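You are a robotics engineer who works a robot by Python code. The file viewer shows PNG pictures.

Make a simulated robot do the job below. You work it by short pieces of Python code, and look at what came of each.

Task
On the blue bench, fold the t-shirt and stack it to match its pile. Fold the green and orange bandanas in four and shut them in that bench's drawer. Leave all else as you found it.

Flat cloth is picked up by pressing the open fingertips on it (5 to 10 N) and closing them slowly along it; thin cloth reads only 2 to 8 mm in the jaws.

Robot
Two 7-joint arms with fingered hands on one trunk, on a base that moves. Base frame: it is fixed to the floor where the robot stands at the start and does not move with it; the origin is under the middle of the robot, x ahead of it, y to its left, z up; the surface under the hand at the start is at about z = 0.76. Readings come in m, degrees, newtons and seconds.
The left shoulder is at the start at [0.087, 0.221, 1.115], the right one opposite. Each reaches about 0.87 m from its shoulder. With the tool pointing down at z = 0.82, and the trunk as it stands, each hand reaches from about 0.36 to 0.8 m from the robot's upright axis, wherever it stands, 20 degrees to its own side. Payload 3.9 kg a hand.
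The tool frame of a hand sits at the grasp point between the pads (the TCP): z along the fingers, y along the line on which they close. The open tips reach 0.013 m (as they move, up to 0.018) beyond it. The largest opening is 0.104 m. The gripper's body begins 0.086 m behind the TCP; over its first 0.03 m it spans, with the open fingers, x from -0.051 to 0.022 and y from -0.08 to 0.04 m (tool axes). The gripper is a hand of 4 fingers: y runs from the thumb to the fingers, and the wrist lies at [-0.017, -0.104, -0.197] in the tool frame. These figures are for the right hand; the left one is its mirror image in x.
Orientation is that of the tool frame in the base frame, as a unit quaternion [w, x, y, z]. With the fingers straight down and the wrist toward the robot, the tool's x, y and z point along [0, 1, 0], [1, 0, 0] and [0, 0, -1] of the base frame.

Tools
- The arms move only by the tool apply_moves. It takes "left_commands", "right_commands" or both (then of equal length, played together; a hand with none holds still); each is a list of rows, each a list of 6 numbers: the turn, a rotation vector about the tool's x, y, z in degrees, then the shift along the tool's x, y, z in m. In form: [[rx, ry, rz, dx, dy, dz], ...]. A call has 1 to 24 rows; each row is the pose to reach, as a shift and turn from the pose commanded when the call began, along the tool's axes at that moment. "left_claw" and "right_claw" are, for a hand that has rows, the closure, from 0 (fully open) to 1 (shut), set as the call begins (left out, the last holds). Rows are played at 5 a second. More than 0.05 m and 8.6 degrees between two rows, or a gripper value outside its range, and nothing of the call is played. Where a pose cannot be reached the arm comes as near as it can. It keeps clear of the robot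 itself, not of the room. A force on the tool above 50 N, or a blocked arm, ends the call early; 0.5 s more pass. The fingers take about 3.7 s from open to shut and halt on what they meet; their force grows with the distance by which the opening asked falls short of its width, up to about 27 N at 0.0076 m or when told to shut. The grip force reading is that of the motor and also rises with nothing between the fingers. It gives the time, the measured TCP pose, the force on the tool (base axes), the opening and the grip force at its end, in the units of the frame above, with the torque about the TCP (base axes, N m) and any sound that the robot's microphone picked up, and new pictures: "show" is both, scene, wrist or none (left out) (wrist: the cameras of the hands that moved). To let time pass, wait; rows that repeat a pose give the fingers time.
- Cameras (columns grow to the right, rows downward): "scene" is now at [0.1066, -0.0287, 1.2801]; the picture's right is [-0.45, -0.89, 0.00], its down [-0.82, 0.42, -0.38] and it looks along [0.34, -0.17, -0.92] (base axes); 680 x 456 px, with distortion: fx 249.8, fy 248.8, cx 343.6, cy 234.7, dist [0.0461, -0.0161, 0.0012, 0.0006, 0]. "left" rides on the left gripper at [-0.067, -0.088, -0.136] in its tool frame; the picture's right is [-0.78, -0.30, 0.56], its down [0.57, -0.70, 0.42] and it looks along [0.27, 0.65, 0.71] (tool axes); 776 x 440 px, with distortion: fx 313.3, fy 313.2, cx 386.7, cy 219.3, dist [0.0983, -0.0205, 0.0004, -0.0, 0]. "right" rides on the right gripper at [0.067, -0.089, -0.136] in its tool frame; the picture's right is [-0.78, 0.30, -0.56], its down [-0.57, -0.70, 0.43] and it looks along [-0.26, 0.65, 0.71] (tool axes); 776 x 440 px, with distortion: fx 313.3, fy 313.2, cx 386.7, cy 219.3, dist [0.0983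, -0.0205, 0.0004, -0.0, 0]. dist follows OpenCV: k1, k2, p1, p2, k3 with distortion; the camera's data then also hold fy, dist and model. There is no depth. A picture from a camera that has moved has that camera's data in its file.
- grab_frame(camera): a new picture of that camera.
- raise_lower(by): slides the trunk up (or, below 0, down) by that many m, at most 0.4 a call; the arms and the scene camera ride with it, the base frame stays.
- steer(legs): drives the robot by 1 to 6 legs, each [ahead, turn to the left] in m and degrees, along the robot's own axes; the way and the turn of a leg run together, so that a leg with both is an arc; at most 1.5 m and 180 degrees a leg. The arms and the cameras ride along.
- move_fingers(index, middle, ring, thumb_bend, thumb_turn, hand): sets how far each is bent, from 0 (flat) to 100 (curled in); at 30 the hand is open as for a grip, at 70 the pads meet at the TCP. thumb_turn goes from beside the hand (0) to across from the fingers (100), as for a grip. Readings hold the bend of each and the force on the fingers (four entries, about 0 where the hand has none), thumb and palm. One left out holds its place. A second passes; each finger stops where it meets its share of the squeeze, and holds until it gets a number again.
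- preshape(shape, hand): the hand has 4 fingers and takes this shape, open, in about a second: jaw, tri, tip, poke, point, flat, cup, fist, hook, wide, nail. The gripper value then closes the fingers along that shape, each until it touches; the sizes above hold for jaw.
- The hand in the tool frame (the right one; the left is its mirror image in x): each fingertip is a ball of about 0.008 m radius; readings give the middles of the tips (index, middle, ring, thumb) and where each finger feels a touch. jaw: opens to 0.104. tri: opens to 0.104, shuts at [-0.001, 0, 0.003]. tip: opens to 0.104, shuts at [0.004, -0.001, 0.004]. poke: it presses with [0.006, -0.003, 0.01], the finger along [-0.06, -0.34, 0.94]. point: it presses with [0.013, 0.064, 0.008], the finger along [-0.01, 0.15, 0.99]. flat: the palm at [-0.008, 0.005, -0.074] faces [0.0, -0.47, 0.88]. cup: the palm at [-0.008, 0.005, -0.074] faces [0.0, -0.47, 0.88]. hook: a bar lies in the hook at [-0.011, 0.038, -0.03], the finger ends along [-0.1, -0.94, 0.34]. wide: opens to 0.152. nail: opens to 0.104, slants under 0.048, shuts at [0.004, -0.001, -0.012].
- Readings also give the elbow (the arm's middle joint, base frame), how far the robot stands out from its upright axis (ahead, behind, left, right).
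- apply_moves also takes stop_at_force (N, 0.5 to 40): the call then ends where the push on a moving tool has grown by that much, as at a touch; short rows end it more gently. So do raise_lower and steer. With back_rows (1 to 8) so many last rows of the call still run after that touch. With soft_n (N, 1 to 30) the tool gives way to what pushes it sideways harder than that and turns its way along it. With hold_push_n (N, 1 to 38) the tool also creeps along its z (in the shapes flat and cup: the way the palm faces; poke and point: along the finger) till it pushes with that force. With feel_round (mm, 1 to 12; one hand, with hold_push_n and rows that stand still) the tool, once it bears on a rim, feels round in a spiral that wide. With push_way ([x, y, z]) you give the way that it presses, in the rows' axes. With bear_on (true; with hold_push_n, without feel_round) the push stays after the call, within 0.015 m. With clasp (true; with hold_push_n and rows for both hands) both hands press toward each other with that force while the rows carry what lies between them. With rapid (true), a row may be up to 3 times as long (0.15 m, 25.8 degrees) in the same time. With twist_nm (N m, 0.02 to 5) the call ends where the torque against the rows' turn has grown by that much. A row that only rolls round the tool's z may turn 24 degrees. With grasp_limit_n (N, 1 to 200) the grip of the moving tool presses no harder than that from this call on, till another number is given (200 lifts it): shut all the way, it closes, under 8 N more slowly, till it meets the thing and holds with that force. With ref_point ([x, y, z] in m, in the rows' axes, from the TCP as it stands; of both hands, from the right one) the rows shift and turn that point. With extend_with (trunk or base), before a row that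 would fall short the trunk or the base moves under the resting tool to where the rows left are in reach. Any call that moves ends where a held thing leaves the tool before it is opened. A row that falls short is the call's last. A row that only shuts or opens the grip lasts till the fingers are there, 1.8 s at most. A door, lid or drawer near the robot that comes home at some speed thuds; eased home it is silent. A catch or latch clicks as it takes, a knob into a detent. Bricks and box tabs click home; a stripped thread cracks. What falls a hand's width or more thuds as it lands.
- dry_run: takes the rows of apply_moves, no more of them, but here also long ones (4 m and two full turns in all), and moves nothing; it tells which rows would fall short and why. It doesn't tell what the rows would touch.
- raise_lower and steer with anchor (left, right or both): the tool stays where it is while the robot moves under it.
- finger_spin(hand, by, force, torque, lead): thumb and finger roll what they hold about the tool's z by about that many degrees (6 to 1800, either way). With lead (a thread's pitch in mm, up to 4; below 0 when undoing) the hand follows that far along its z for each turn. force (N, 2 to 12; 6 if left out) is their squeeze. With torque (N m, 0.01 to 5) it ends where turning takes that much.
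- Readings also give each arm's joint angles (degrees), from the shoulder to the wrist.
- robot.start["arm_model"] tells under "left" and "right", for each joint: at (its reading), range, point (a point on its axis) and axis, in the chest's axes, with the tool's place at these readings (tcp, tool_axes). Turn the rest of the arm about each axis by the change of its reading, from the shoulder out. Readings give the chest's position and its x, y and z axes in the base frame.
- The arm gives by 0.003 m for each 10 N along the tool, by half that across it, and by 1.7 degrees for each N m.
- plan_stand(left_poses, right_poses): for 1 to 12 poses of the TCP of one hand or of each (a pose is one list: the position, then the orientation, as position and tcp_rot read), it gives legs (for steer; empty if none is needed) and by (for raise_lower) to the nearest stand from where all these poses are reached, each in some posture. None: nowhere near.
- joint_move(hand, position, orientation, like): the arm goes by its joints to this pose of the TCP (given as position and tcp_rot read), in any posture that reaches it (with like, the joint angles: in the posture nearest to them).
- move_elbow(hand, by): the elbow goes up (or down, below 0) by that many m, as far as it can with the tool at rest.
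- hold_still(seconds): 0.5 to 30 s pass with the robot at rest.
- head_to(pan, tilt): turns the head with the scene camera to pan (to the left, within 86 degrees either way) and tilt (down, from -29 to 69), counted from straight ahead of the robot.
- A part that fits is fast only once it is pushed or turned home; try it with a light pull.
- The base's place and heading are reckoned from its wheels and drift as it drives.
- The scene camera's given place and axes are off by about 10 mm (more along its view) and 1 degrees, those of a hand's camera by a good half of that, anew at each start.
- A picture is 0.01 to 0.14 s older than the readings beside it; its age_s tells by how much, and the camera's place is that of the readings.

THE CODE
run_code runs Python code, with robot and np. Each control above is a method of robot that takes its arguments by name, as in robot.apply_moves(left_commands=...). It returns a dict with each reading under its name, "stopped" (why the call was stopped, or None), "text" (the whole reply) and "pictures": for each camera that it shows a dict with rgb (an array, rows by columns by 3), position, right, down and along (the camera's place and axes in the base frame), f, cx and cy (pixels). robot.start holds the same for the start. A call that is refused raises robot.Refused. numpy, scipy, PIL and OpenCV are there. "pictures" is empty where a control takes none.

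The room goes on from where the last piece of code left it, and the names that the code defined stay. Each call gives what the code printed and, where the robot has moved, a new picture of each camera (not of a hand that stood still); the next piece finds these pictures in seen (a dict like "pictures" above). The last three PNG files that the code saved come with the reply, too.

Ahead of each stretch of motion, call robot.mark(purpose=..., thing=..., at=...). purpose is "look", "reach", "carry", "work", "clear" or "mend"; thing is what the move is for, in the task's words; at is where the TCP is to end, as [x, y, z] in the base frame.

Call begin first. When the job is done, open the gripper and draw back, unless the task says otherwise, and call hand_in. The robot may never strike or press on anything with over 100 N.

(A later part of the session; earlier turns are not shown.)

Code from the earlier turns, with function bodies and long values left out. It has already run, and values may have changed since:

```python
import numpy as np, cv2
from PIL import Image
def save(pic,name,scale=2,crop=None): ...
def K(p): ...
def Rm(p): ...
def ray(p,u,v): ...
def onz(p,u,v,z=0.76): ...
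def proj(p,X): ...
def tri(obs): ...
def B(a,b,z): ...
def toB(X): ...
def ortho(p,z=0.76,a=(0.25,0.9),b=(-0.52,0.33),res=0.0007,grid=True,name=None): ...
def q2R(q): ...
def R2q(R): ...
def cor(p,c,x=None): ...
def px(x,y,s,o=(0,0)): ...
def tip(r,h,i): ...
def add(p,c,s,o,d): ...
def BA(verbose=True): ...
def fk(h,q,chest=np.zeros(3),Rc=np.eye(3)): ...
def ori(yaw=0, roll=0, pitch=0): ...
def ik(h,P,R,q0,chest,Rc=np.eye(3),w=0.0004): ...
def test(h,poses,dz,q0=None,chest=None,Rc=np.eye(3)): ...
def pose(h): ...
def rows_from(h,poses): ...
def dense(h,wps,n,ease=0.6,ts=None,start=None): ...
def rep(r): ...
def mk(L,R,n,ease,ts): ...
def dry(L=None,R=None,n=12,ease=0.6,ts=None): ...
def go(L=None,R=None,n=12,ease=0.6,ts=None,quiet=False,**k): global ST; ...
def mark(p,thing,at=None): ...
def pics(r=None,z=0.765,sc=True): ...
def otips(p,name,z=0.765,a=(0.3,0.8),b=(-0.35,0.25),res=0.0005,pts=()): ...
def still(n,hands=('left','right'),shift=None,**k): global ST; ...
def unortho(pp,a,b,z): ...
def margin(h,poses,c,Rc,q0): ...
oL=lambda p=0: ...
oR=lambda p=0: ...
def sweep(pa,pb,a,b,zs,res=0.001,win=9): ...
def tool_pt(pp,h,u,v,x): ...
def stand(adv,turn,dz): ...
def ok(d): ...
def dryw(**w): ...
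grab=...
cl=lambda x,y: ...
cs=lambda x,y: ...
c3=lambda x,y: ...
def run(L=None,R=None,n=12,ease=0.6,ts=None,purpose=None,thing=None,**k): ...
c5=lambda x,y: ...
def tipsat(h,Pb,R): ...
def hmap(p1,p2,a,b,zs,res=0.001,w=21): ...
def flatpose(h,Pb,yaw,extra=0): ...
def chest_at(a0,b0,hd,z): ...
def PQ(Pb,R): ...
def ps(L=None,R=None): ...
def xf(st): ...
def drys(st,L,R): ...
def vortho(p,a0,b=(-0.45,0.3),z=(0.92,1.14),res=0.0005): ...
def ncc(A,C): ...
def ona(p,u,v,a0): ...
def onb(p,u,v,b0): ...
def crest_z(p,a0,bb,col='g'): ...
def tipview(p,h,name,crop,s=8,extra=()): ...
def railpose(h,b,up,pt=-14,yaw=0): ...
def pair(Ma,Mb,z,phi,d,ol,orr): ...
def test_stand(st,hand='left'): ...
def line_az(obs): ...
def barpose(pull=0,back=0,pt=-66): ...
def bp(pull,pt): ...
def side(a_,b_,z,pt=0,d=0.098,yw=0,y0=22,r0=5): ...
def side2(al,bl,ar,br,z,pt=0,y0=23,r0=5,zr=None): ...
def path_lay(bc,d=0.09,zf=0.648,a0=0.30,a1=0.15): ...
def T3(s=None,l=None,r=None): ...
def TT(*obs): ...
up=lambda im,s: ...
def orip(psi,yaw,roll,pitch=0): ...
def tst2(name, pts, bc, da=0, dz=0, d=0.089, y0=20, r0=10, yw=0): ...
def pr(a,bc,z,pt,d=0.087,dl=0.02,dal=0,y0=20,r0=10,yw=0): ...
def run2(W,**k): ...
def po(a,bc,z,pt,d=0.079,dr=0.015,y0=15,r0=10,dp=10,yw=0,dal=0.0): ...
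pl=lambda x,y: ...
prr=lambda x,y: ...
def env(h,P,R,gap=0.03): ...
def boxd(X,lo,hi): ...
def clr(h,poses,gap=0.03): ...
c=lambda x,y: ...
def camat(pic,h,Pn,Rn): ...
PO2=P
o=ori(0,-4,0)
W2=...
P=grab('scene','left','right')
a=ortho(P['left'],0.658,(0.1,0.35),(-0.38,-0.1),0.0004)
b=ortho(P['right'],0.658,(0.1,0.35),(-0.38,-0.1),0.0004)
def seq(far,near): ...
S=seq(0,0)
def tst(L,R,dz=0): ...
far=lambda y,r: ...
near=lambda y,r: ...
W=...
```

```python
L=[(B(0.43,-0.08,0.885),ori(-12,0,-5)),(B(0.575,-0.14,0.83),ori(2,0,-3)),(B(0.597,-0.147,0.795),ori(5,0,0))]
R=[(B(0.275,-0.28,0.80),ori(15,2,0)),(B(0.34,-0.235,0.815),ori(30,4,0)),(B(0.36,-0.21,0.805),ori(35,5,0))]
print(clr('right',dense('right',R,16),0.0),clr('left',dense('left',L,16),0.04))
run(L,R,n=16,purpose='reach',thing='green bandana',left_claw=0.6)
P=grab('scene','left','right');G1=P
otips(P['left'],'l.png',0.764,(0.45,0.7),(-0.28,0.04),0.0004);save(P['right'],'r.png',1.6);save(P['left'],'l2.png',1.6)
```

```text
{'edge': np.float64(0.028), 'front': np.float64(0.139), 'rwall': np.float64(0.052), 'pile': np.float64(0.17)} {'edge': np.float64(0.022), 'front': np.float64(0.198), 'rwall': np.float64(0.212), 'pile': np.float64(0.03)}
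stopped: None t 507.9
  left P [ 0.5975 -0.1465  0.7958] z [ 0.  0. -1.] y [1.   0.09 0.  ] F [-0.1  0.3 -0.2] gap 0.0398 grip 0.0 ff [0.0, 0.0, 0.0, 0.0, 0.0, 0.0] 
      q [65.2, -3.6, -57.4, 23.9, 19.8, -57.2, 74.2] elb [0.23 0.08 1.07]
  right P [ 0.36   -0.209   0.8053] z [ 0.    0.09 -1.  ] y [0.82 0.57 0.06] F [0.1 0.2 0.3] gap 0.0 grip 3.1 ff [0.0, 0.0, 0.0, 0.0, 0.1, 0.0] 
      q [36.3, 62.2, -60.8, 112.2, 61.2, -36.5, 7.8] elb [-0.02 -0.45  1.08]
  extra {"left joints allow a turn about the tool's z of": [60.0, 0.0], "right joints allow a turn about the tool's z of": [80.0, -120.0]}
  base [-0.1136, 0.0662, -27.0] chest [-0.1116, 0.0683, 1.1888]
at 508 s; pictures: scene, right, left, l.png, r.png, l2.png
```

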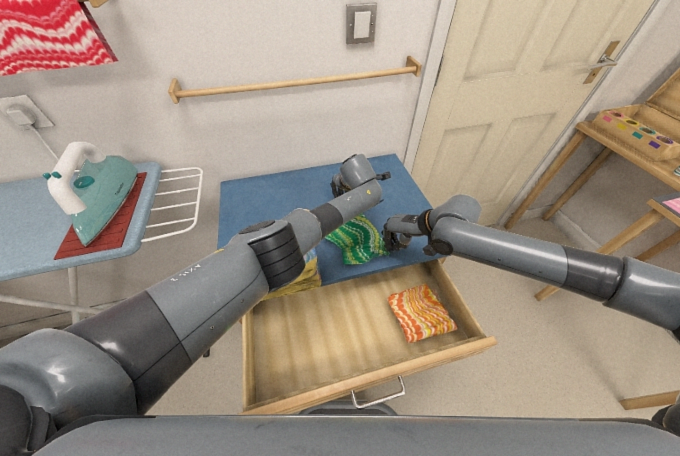

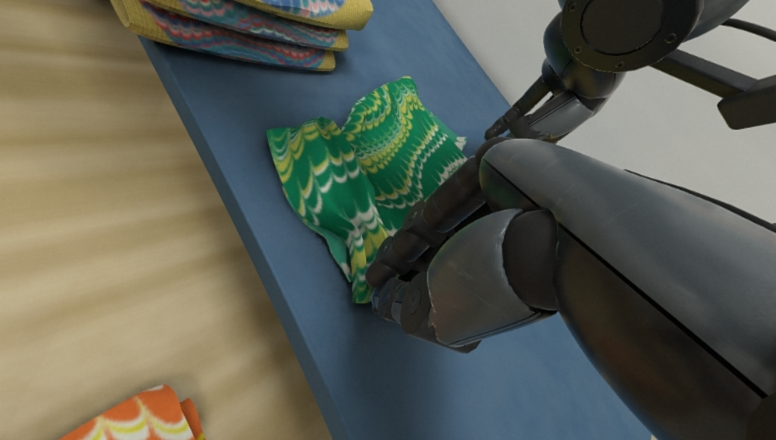

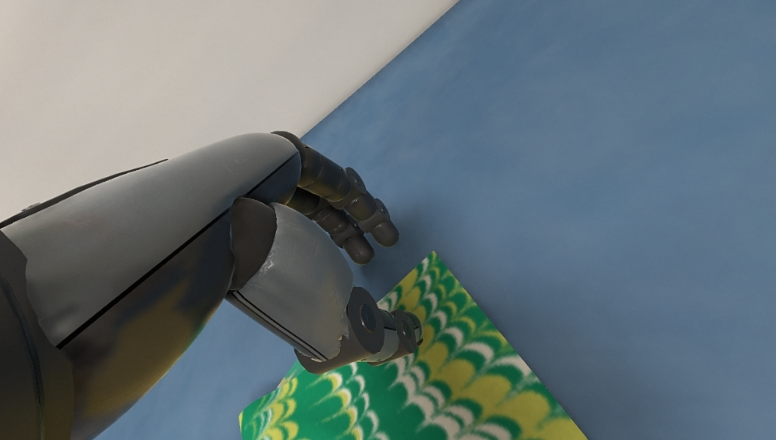

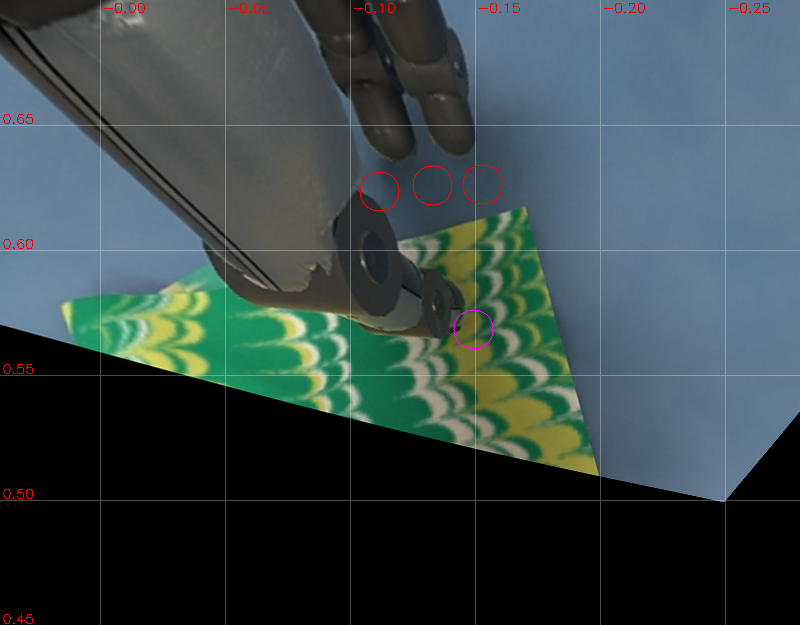

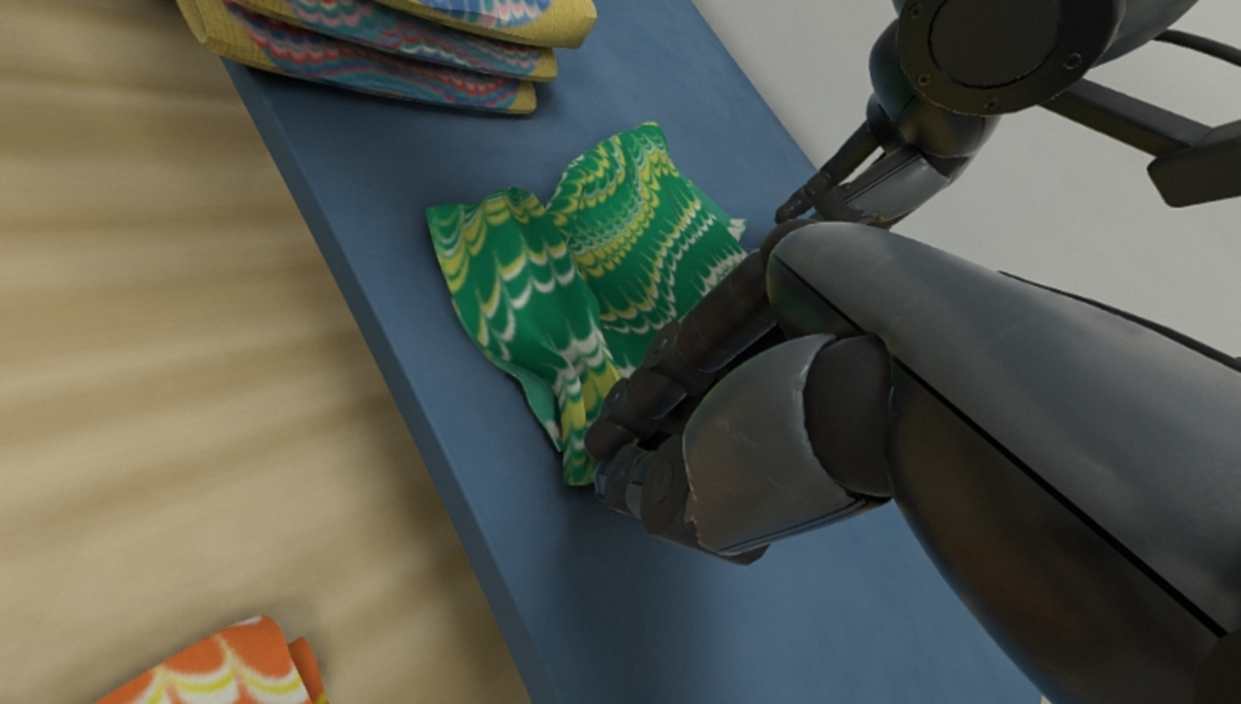

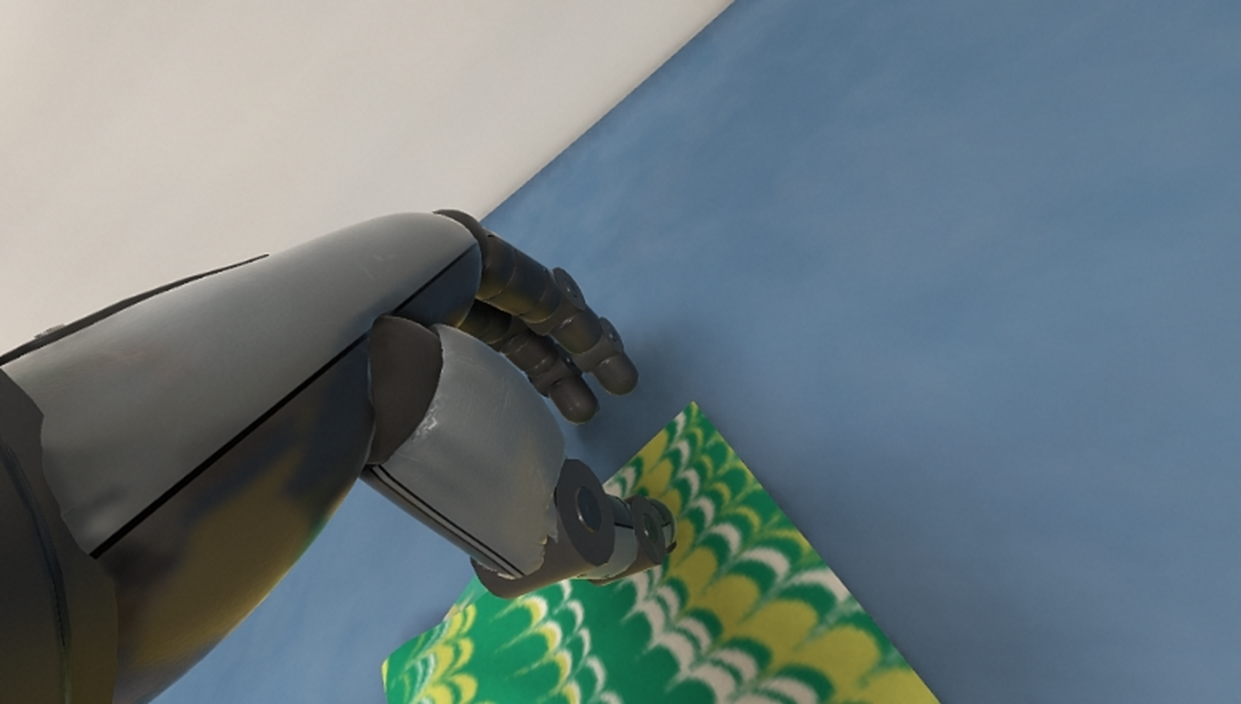

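```python
otips(P['right'],'r.png',0.766,(0.3,0.65),(-0.28,0.04),0.0004)
save(P['right'],'r2.png',5,(250,60,480,320))
tst([(B(0.601,-0.152,0.771),ori(8,0,0)),(B(0.585,-0.11,0.86),ori(10,0,-15)),(B(0.61,-0.085,0.777),ori(15,0,-22)),(B(0.615,-0.22,0.777),ori(-5,0,-28))],[pose('right')]*4)
tst([(B(0.601,-0.152,0.771),ori(8,0,0)),(B(0.585,-0.11,0.86),ori(10,0,-15)),(B(0.61,-0.085,0.777),ori(15,0,-22)),(B(0.615,-0.22,0.777),ori(-5,0,-28))],[pose('right')]*4,0.06)
print(TT((G1['right'],466,137),(PO2['scene'],*[float(v) for v in (0,0)])) if False else toB(onz(G1['right'],466,138,0.765)), toB(onz(G1['right'],466,138,0.772)))
```

```text
dz 0 ['left hand would fall short: row 1, 4 (row 1: the arm is stretched; short by 0.015 m and 2.0 degrees; the last pose is in reach with the trunk moved by -0.05 m; with extend_with the robot looks for a place from which the rows are in reach)']
  dz 0.06 ['left hand would fall short: row 4 (row 4: the arm would meet the other arm; short by 0.023 m and 3.0 degrees; the last pose is in reach with the trunk moved by -0.05 m; with extend_with the robot looks for a place from which the rows are in reach)']
[ 0.6181 -0.0905  0.765 ] [ 0.6035 -0.0954  0.772 ]
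at 508 s; pictures: scene, r.png, r2.png
```

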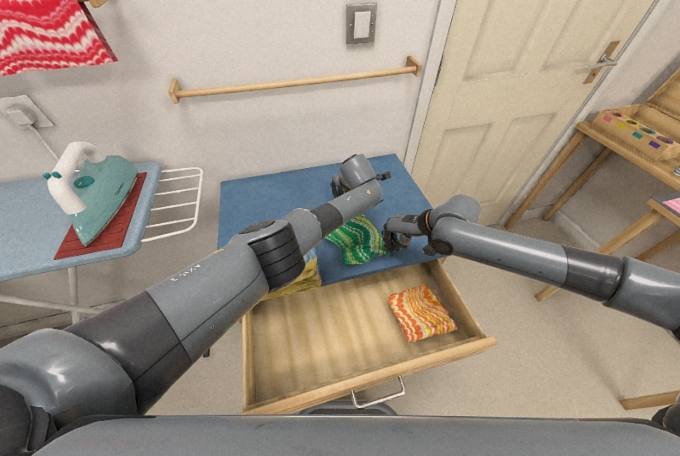

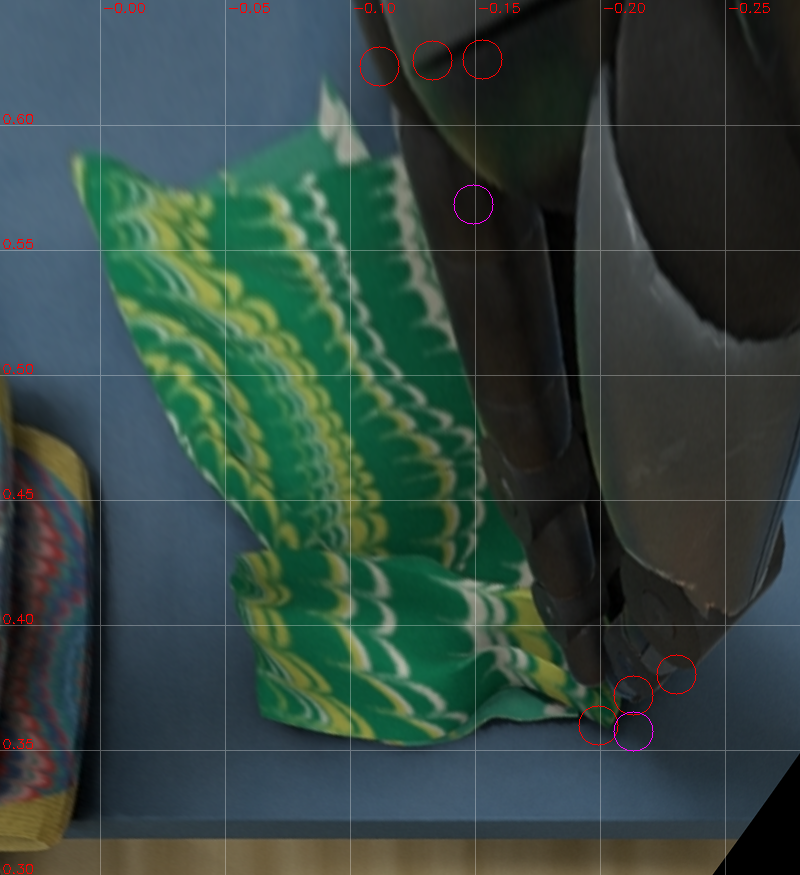

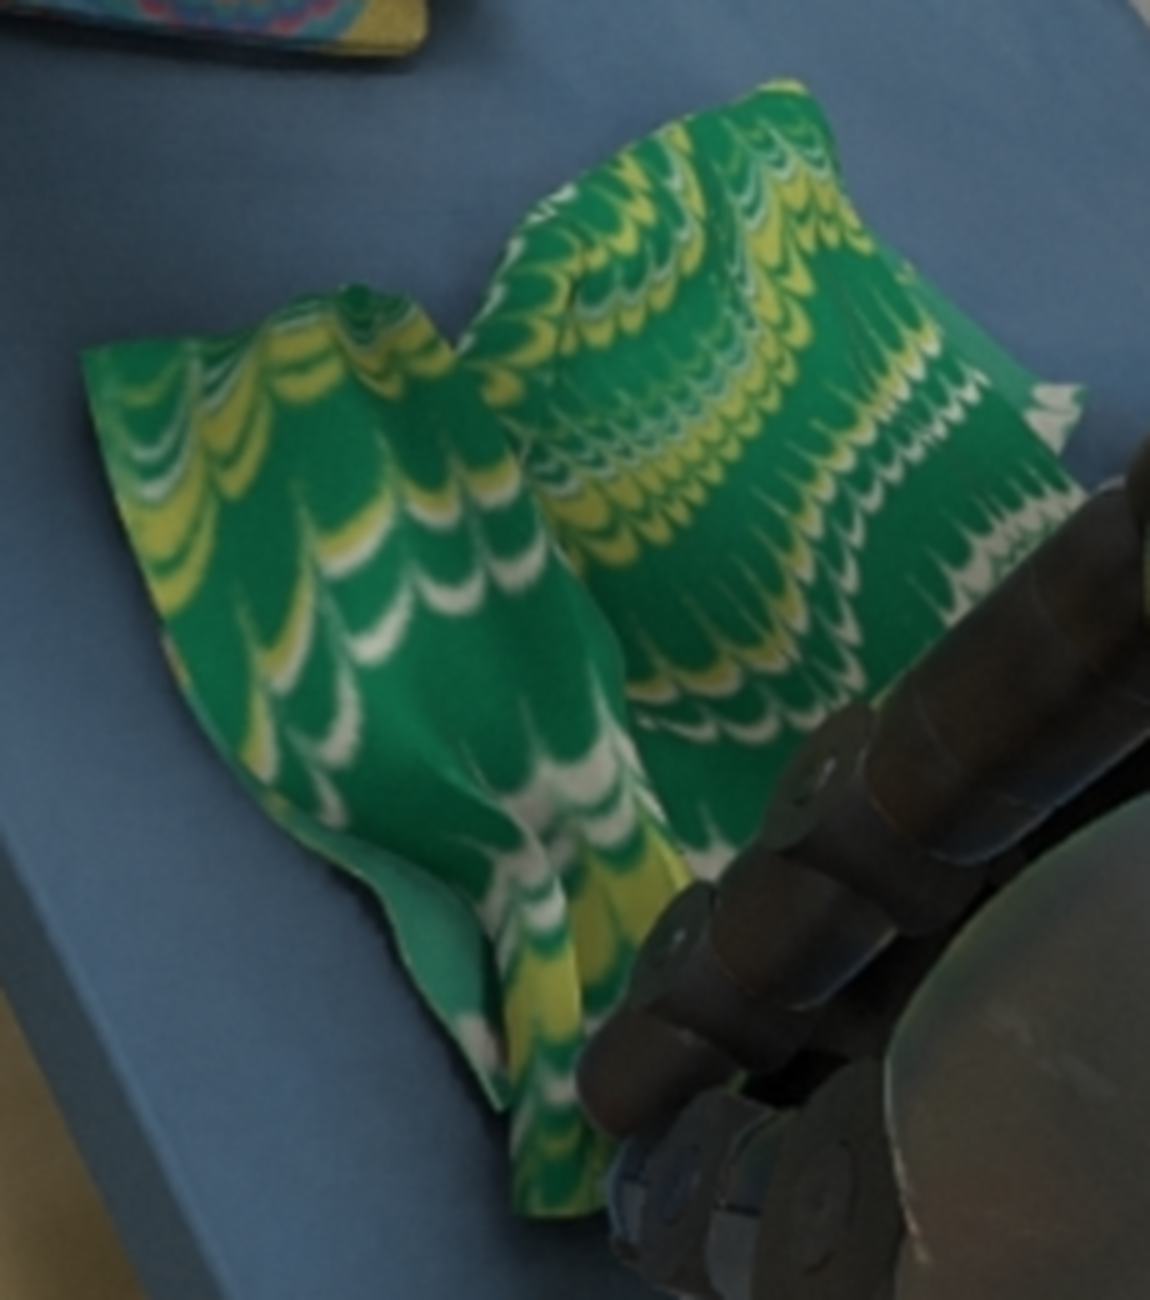

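```python
mark('reach','green bandana',B(0.601,-0.152,0.774))
ST=robot.raise_lower(by=-0.07,anchor='both');rep(ST)
run([(B(0.601,-0.152,0.781),ori(8,0,0))],[(B(0.370,-0.187,0.784),ori(35,3,0))],n=5,purpose='reach',thing='green bandana')
P=grab('scene','left','right')
otips(P['left'],'l.png',0.764,(0.5,0.7),(-0.25,0.0),0.0003);otips(P['right'],'r.png',0.768,(0.3,0.5),(-0.28,-0.03),0.0003)
```

```text
stopped: None t 509.6
  left P [ 0.5975 -0.1467  0.7956] z [ 0.  0. -1.] y [1.   0.09 0.  ] F [ 0.   0.4 -0.3] gap 0.0398 grip 0.0 ff [0.1, 0.0, 0.0, 0.0, 0.1, 0.0] 
      q [64.6, 5.7, -55.0, 44.5, 20.5, -70.7, 73.4] elb [0.26 0.12 1.01]
  right P [ 0.3601 -0.21    0.8064] z [ 0.    0.09 -1.  ] y [0.82 0.57 0.05] F [ 0.2 -0.1  0.5] gap 0.0 grip 3.2 ff [0.1, 0.0, 0.0, 0.0, 0.0, 0.1] 
      q [41.3, 68.5, -57.6, 119.4, 67.7, -41.3, 10.2] elb [-0.02 -0.46  1.05]
  base [-0.1136, 0.0662, -27.0] chest [-0.1118, 0.0679, 1.1195]
stopped: None t 511.0
  left P [ 0.6005 -0.1518  0.7805] z [-0.01 -0.   -1.  ] y [ 0.99  0.14 -0.01] F [-0.1  0.5 -0.2] gap 0.0398 grip 0.1 ff [0.0, 0.1, 0.1, 0.0, 0.1, 0.0] 
      q [67.3, 1.0, -56.1, 34.2, 21.9, -67.2, 75.3] elb [0.25 0.09 1.02]
  right P [ 0.3699 -0.1867  0.7828] z [-0.    0.05 -1.  ] y [0.82 0.57 0.03] F [0.1 0.2 0.4] gap 0.0 grip 26.9 ff [0.0, 0.0, 0.0, 0.1, 0.0, 0.0] 
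      q [41.6, 61.9, -60.5, 116.5, 58.6, -43.8, 15.3] elb [-0.   -0.45  1.03]
  extra {"left joints allow a turn about the tool's z of": [70.0, -10.0], "right joints allow a turn about the tool's z of": [70.0, -90.0]}
  base [-0.1136, 0.0662, -27.0] chest [-0.1117, 0.0681, 1.1196]
at 511 s; pictures: scene, right, left, l.png, r.png
```

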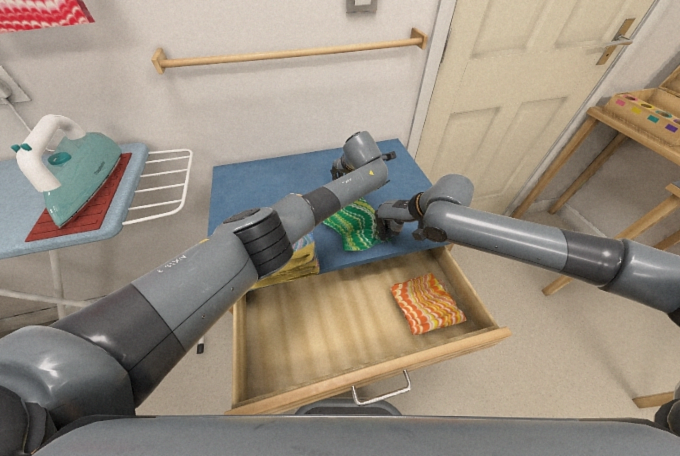

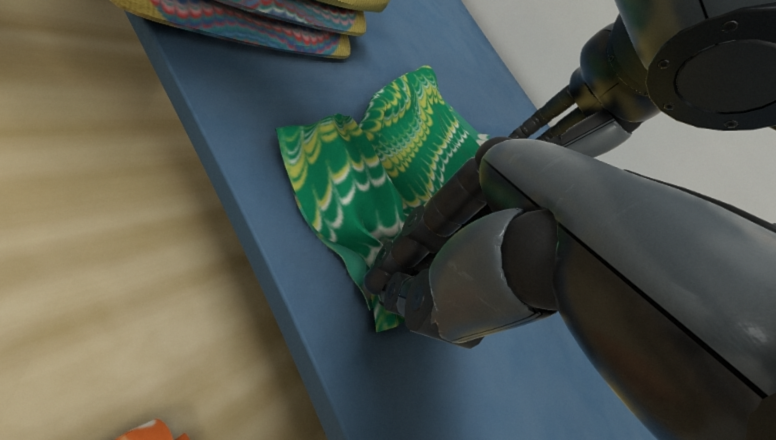

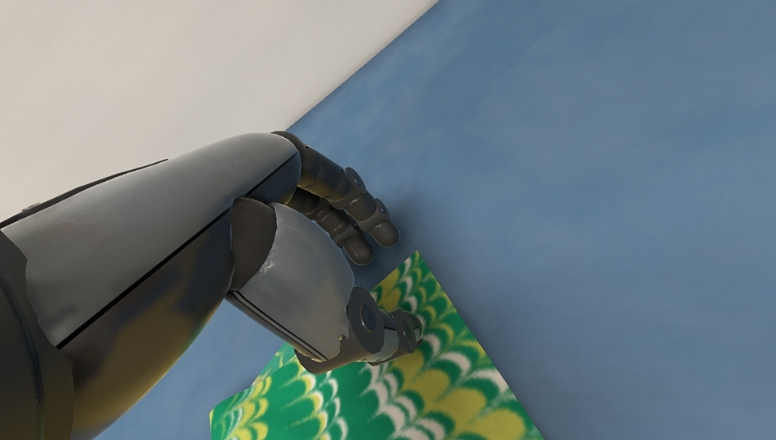

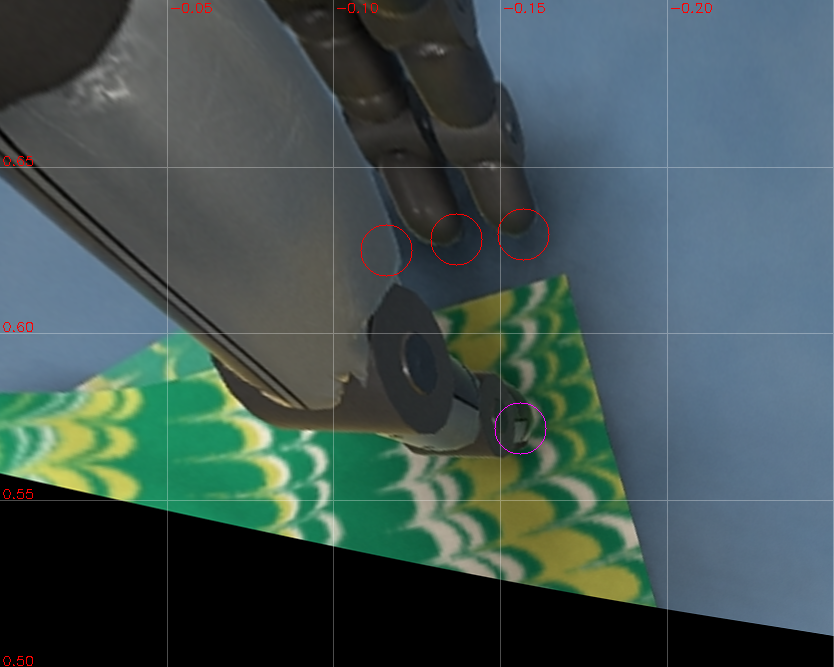

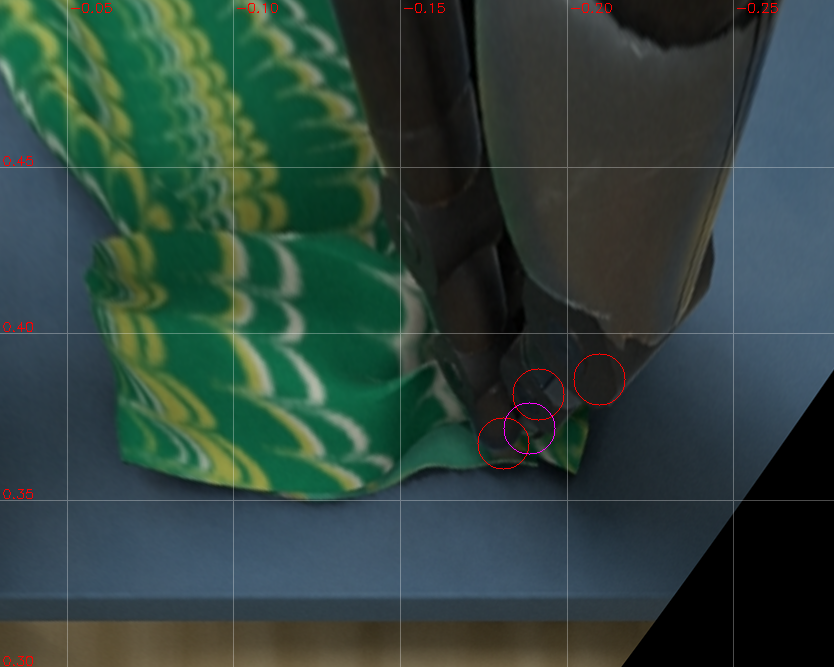

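```python
mark('work','green bandana',B(0.604,-0.154,0.774))
still(5,shift={'left':B(0.004,-0.002,-0.003),'right':B(0.0,0,-0.004)},_m=2,hold_push_n=4)
still(8,hands=('left',),hold_push_n=5,left_claw=1.0)
P=grab('scene','left','right');save(P['left'],'l.png',3,(250,180,600,440));save(P['right'],'r.png',3,(230,40,560,360))
```

```text
stopped: None t 512.4
  left P [ 0.6049 -0.1542  0.7745] z [-0. -0. -1.] y [ 0.99  0.14 -0.  ] F [-1.2  1.3  3.8] gap 0.0412 grip 0.2 ff [2.5, 0.7, 0.0, 0.1, 0.8, 0.1] 
      q [69.8, -2.3, -57.4, 26.1, 23.9, -63.1, 74.7] elb [0.24 0.08 1.02]
  right P [ 0.3694 -0.1863  0.7746] z [ 0.    0.05 -1.  ] y [0.82 0.57 0.03] F [-0.  -0.4  1.2] gap 0.0 grip 27.0 ff [0.0, 0.0, 0.0, 0.0, 0.1, 0.1] 
      q [40.9, 61.2, -60.9, 115.6, 57.8, -43.0, 15.0] elb [-0.   -0.45  1.02]
  extra {'left_mean force': [-0.38, 1.36, 3.99], 'left_touch': [[-0.0141, 0.0293, 0.0129], [0.0112, 0.025, 0.0133], None, [-0.0038, -0.0332, 0.0139]], 'right_mean force': [-0.07, -0.23, 1.05], "left joints allow a turn about the tool's z of": [70.0, 0.0], "right joints allow a turn about the tool's z of": [70.0, -90.0]}
  base [-0.1136, 0.0662, -27.0] chest [-0.1125, 0.0683, 1.1195]
stopped: None t 516.4
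  left P [ 0.604  -0.1552  0.7751] z [-0.   -0.01 -1.  ] y [ 0.99  0.14 -0.01] F [-0.8  0.   4.8] gap 0.0 grip 27.6 ff [0.1, 0.0, 0.0, 0.0, 2.4, 0.0] 
      q [69.7, -2.2, -57.2, 26.5, 23.9, -63.3, 74.4] elb [0.24 0.08 1.02]
  right P [ 0.3696 -0.1867  0.7744] z [ 0.    0.05 -1.  ] y [0.82 0.57 0.03] F [ 0.1 -0.3  1.2] gap 0.0 grip 26.7 ff [0.1, 0.1, 0.0, 0.0, 0.1, 0.0] 
      q [41.0, 61.1, -61.0, 115.5, 57.8, -42.9, 14.9] elb [-0.   -0.45  1.02]
  extra {'left_mean force': [-0.4, 0.01, 5.01], 'left_touch': [None, None, None, [-0.0029, -0.0148, 0.0132]], 'right_mean force': [0.0, -0.16, 1.23], "left joints allow a turn about the tool's z of": [70.0, 0.0]}
  base [-0.1136, 0.0662, -27.0] chest [-0.1127, 0.0683, 1.1195]
at 516 s; pictures: scene, right, left, l.png, r.png
```

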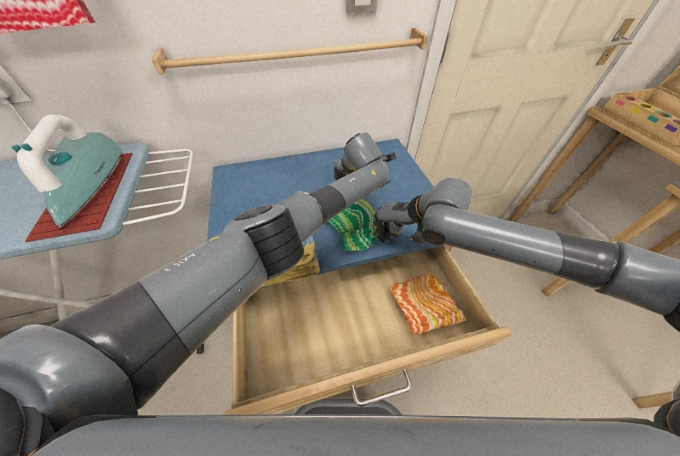

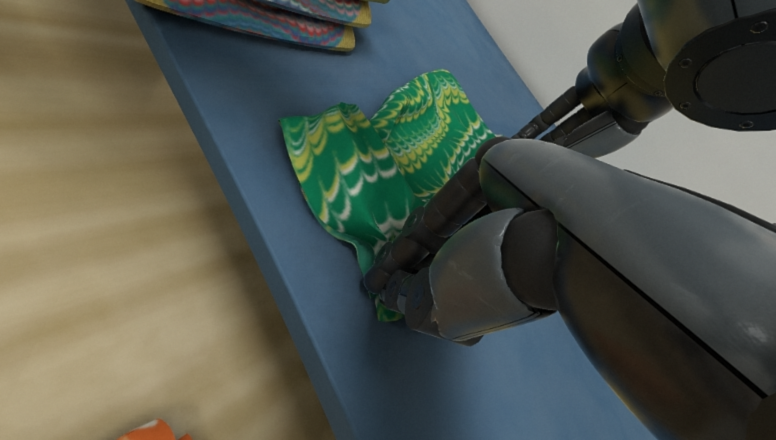

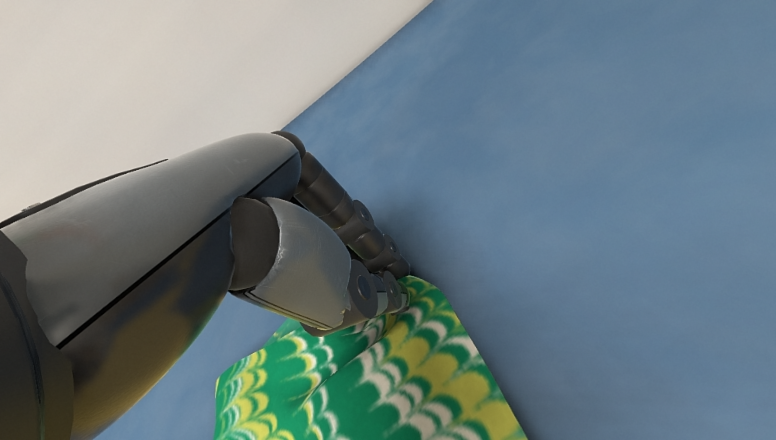

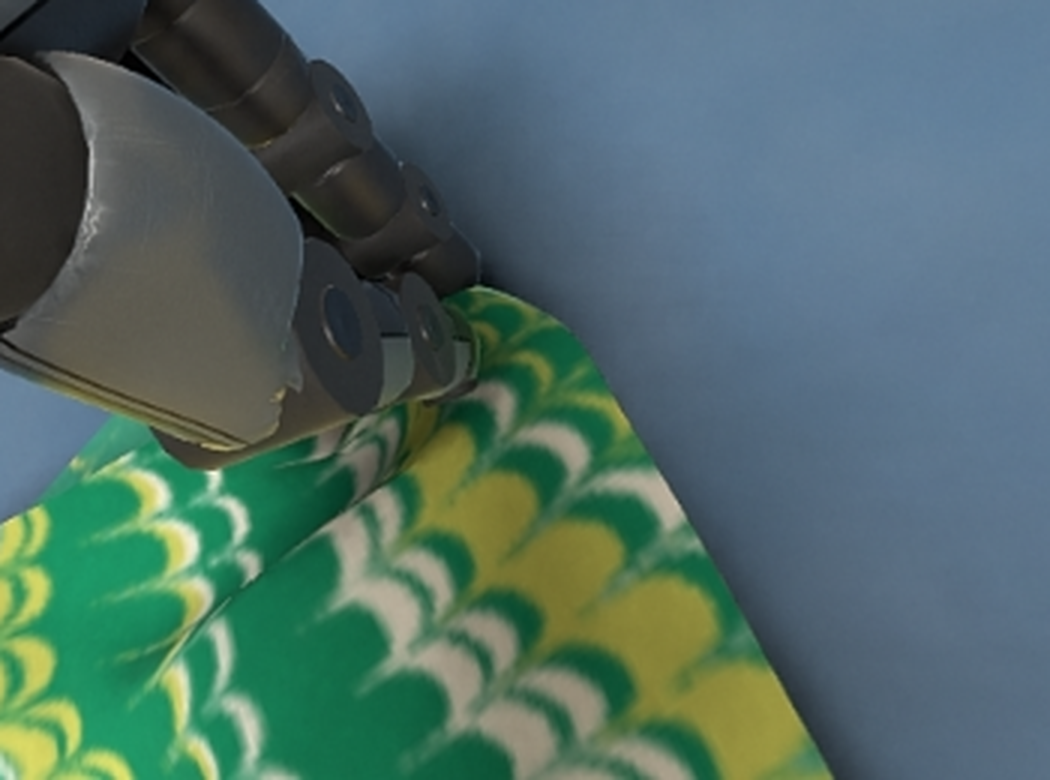

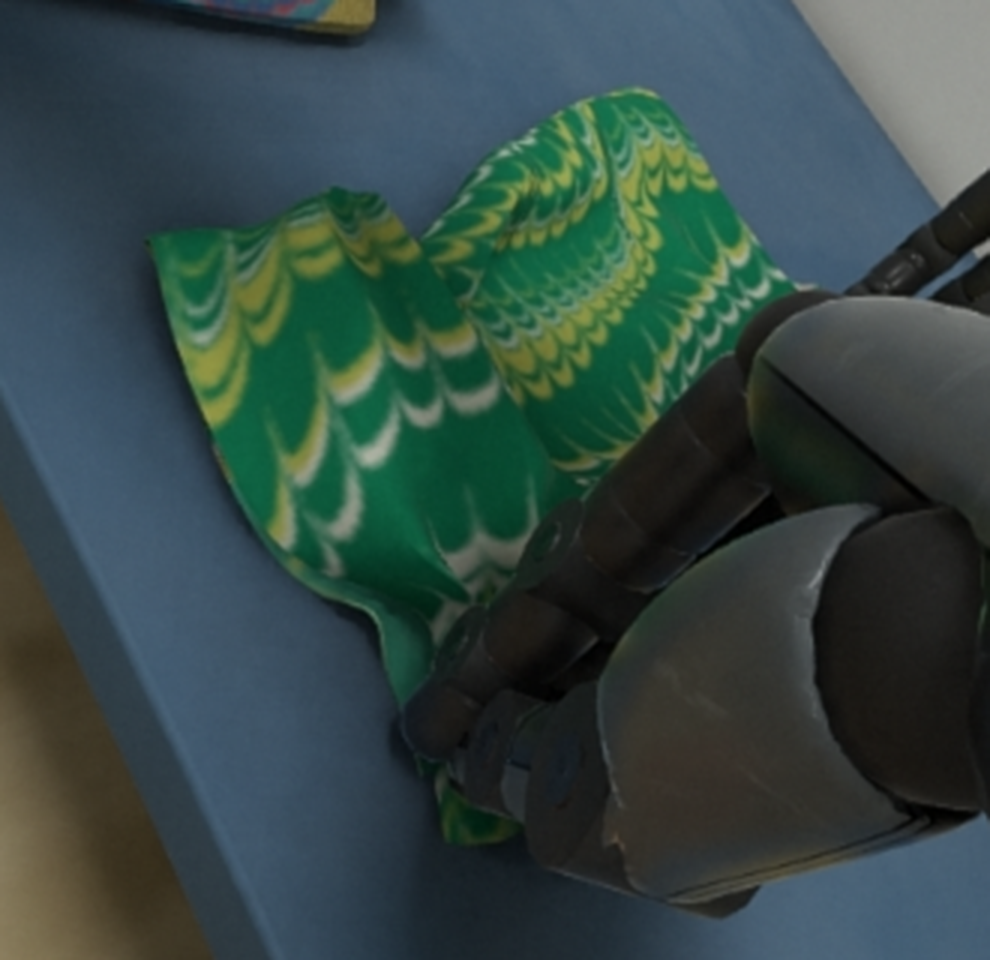

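```python
W=[(B(0.599,-0.152,0.80),ori(8,0,-2)),(B(0.575,-0.12,0.855),ori(12,0,-8)),(B(0.548,-0.075,0.88),ori(16,0,-12))]
W2=[(B(0.562,-0.056,0.825),ori(17,0,-12)),(B(0.583,-0.07,0.795),ori(17,0,-12)),(B(0.595,-0.081,0.783),ori(16,0,-12))]
print(clr('left',dense('left',W+W2,24),0.0));dryw(left=dense('left',W+W2,24))
run(W,None,n=11,purpose='work',thing='green bandana')
P=grab('scene','left','right');save(P['left'],'l.png',1.6);save(P['right'],'r.png',3,(230,0,560,360))
```

```text
{'edge': np.float64(0.004), 'front': np.float64(0.387), 'rwall': np.float64(0.21), 'pile': np.float64(0.023)}
every row is in reach
stopped: None t 519.0
  left P [ 0.5485 -0.0744  0.8779] z [ 0.2   0.   -0.98] y [0.94 0.27 0.2 ] F [ 0.1  0.7 -0.1] gap 0.0 grip 27.4 ff [0.0, 0.0, 0.0, 0.0, 0.0, 0.0] 
      q [51.0, 20.9, -50.9, 85.6, 4.3, -94.7, 85.6] elb [0.26 0.22 0.96]
  right P [ 0.3699 -0.1866  0.7741] z [-0.    0.05 -1.  ] y [0.82 0.57 0.03] F [-0.  -0.3  1.7] gap 0.0 grip 27.1 ff [0.0, 0.0, 0.1, 0.0, 0.1, 0.1] 
      q [41.0, 61.2, -60.9, 115.5, 57.9, -43.0, 14.9] elb [-0.   -0.45  1.02]
  extra {"left joints allow a turn about the tool's z of": [160.0, -80.0]}
  base [-0.1136, 0.0662, -27.0] chest [-0.112, 0.0683, 1.1193]
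at 519 s; pictures: scene, left, l.png, r.png
```

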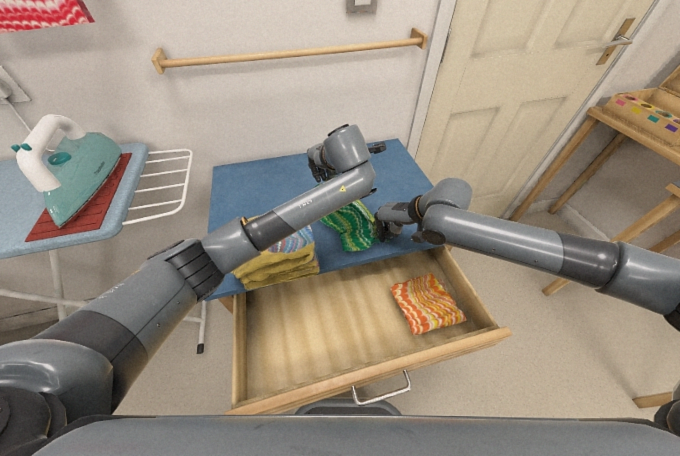

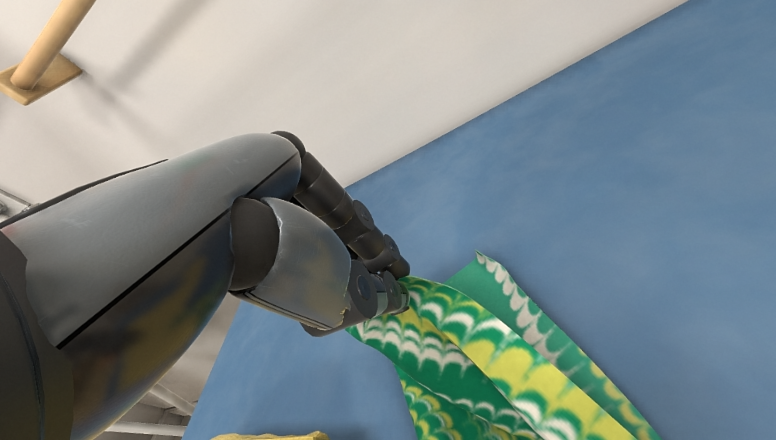

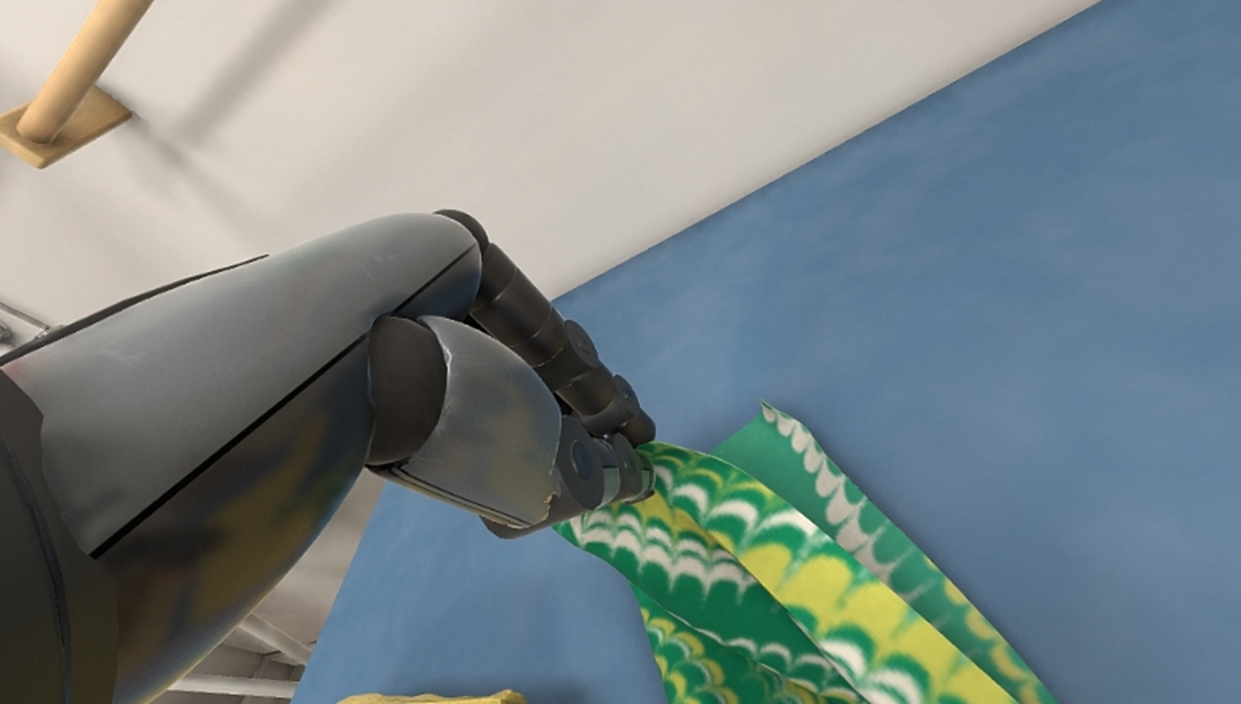

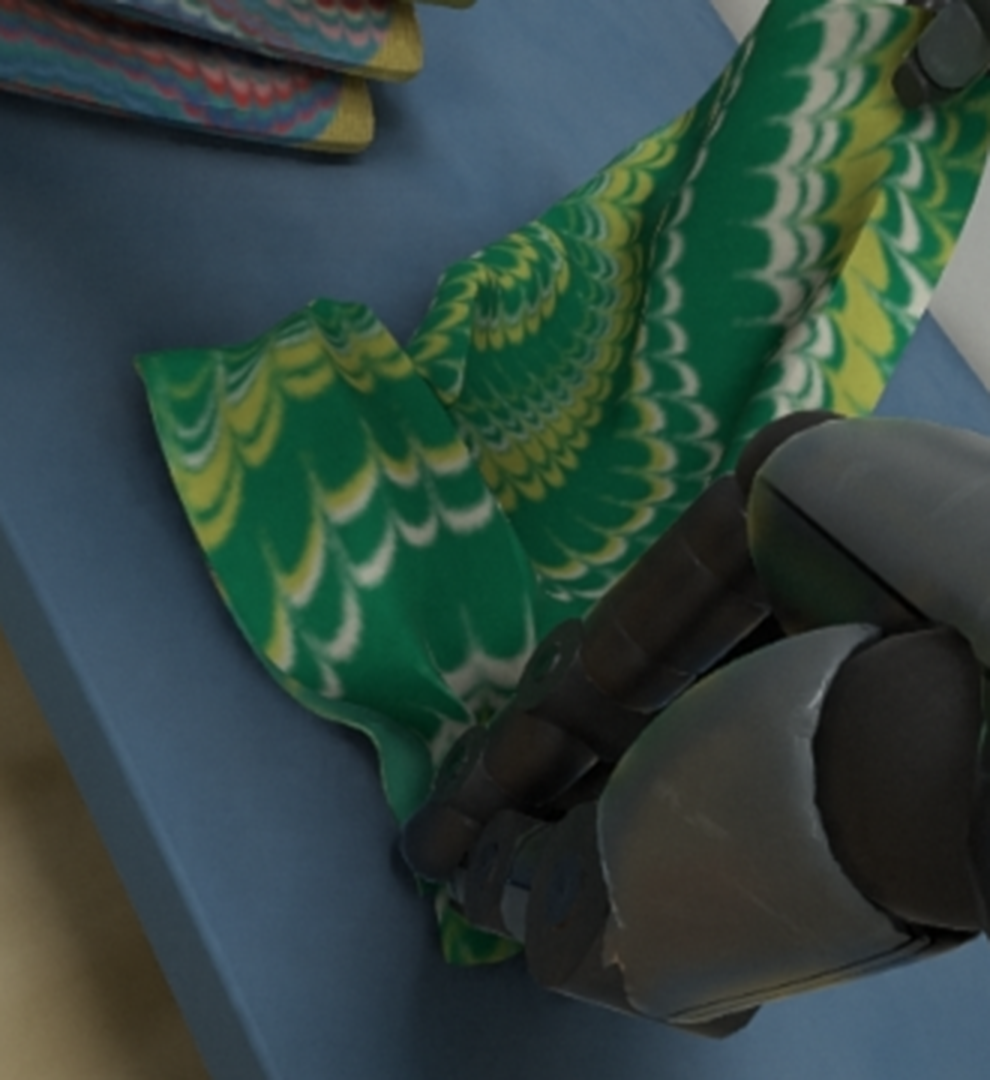

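```python
c=toB(onz(P['left'],762/1.6,402/1.6,0.765));e=toB(onz(P['left'],1055/1.6,700/1.6,0.765));f=toB(onz(P['left'],712/1.6,455/1.6,0.765))
print(c,e,f,np.degrees(np.arctan2(c[1]-e[1],c[0]-e[0])))
t=c[:2]-0.02*np.array([np.cos(.37),np.sin(.37)])+0.017*np.array([-np.sin(.37),np.cos(.37)]);print(t)
W2=[(B(0.562,-0.056,0.825),ori(17,0,-12)),(B(t[0]-0.012,t[1]+0.011,0.797),ori(17,0,-12)),(B(t[0],t[1],0.785),ori(16,0,-12))]
run(W2,None,n=11,purpose='work',thing='green bandana')
P=grab('scene','left','right');save(P['left'],'l.png',1.6);save(P['right'],'r.png',3,(230,0,560,360))
otips(P['right'],'o.png',0.766,(0.3,0.65),(-0.26,0.09),0.0004)
```

```text
[ 0.6335 -0.0966  0.765 ] [ 0.4919 -0.1655  0.765 ] [ 0.6086 -0.0622  0.765 ] 25.968965946737057
[ 0.6087 -0.088 ]
stopped: None t 521.7
  left P [ 0.6087 -0.0877  0.7847] z [ 0.21 -0.   -0.98] y [0.94 0.28 0.2 ] F [-1.9  0.3  0. ] gap 0.0 grip 27.2 ff [0.1, 0.1, 0.1, 0.0, 0.1, 0.0] 
      q [53.7, 13.2, -55.4, 58.3, 2.6, -74.8, 90.2] elb [0.25 0.18 0.96]
  right P [ 0.3702 -0.1867  0.7743] z [ 0.    0.05 -1.  ] y [0.82 0.57 0.03] F [1.3 0.1 2. ] gap 0.0 grip 26.9 ff [0.0, 0.0, 0.0, 0.0, 0.0, 0.0] 
      q [41.0, 61.1, -60.9, 115.5, 57.9, -43.0, 14.9] elb [-0.   -0.45  1.02]
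  extra {"left joints allow a turn about the tool's z of": [110.0, -30.0]}
  base [-0.1136, 0.0662, -27.0] chest [-0.1121, 0.068, 1.1193]
at 522 s; pictures: scene, left, l.png, r.png, o.png
```

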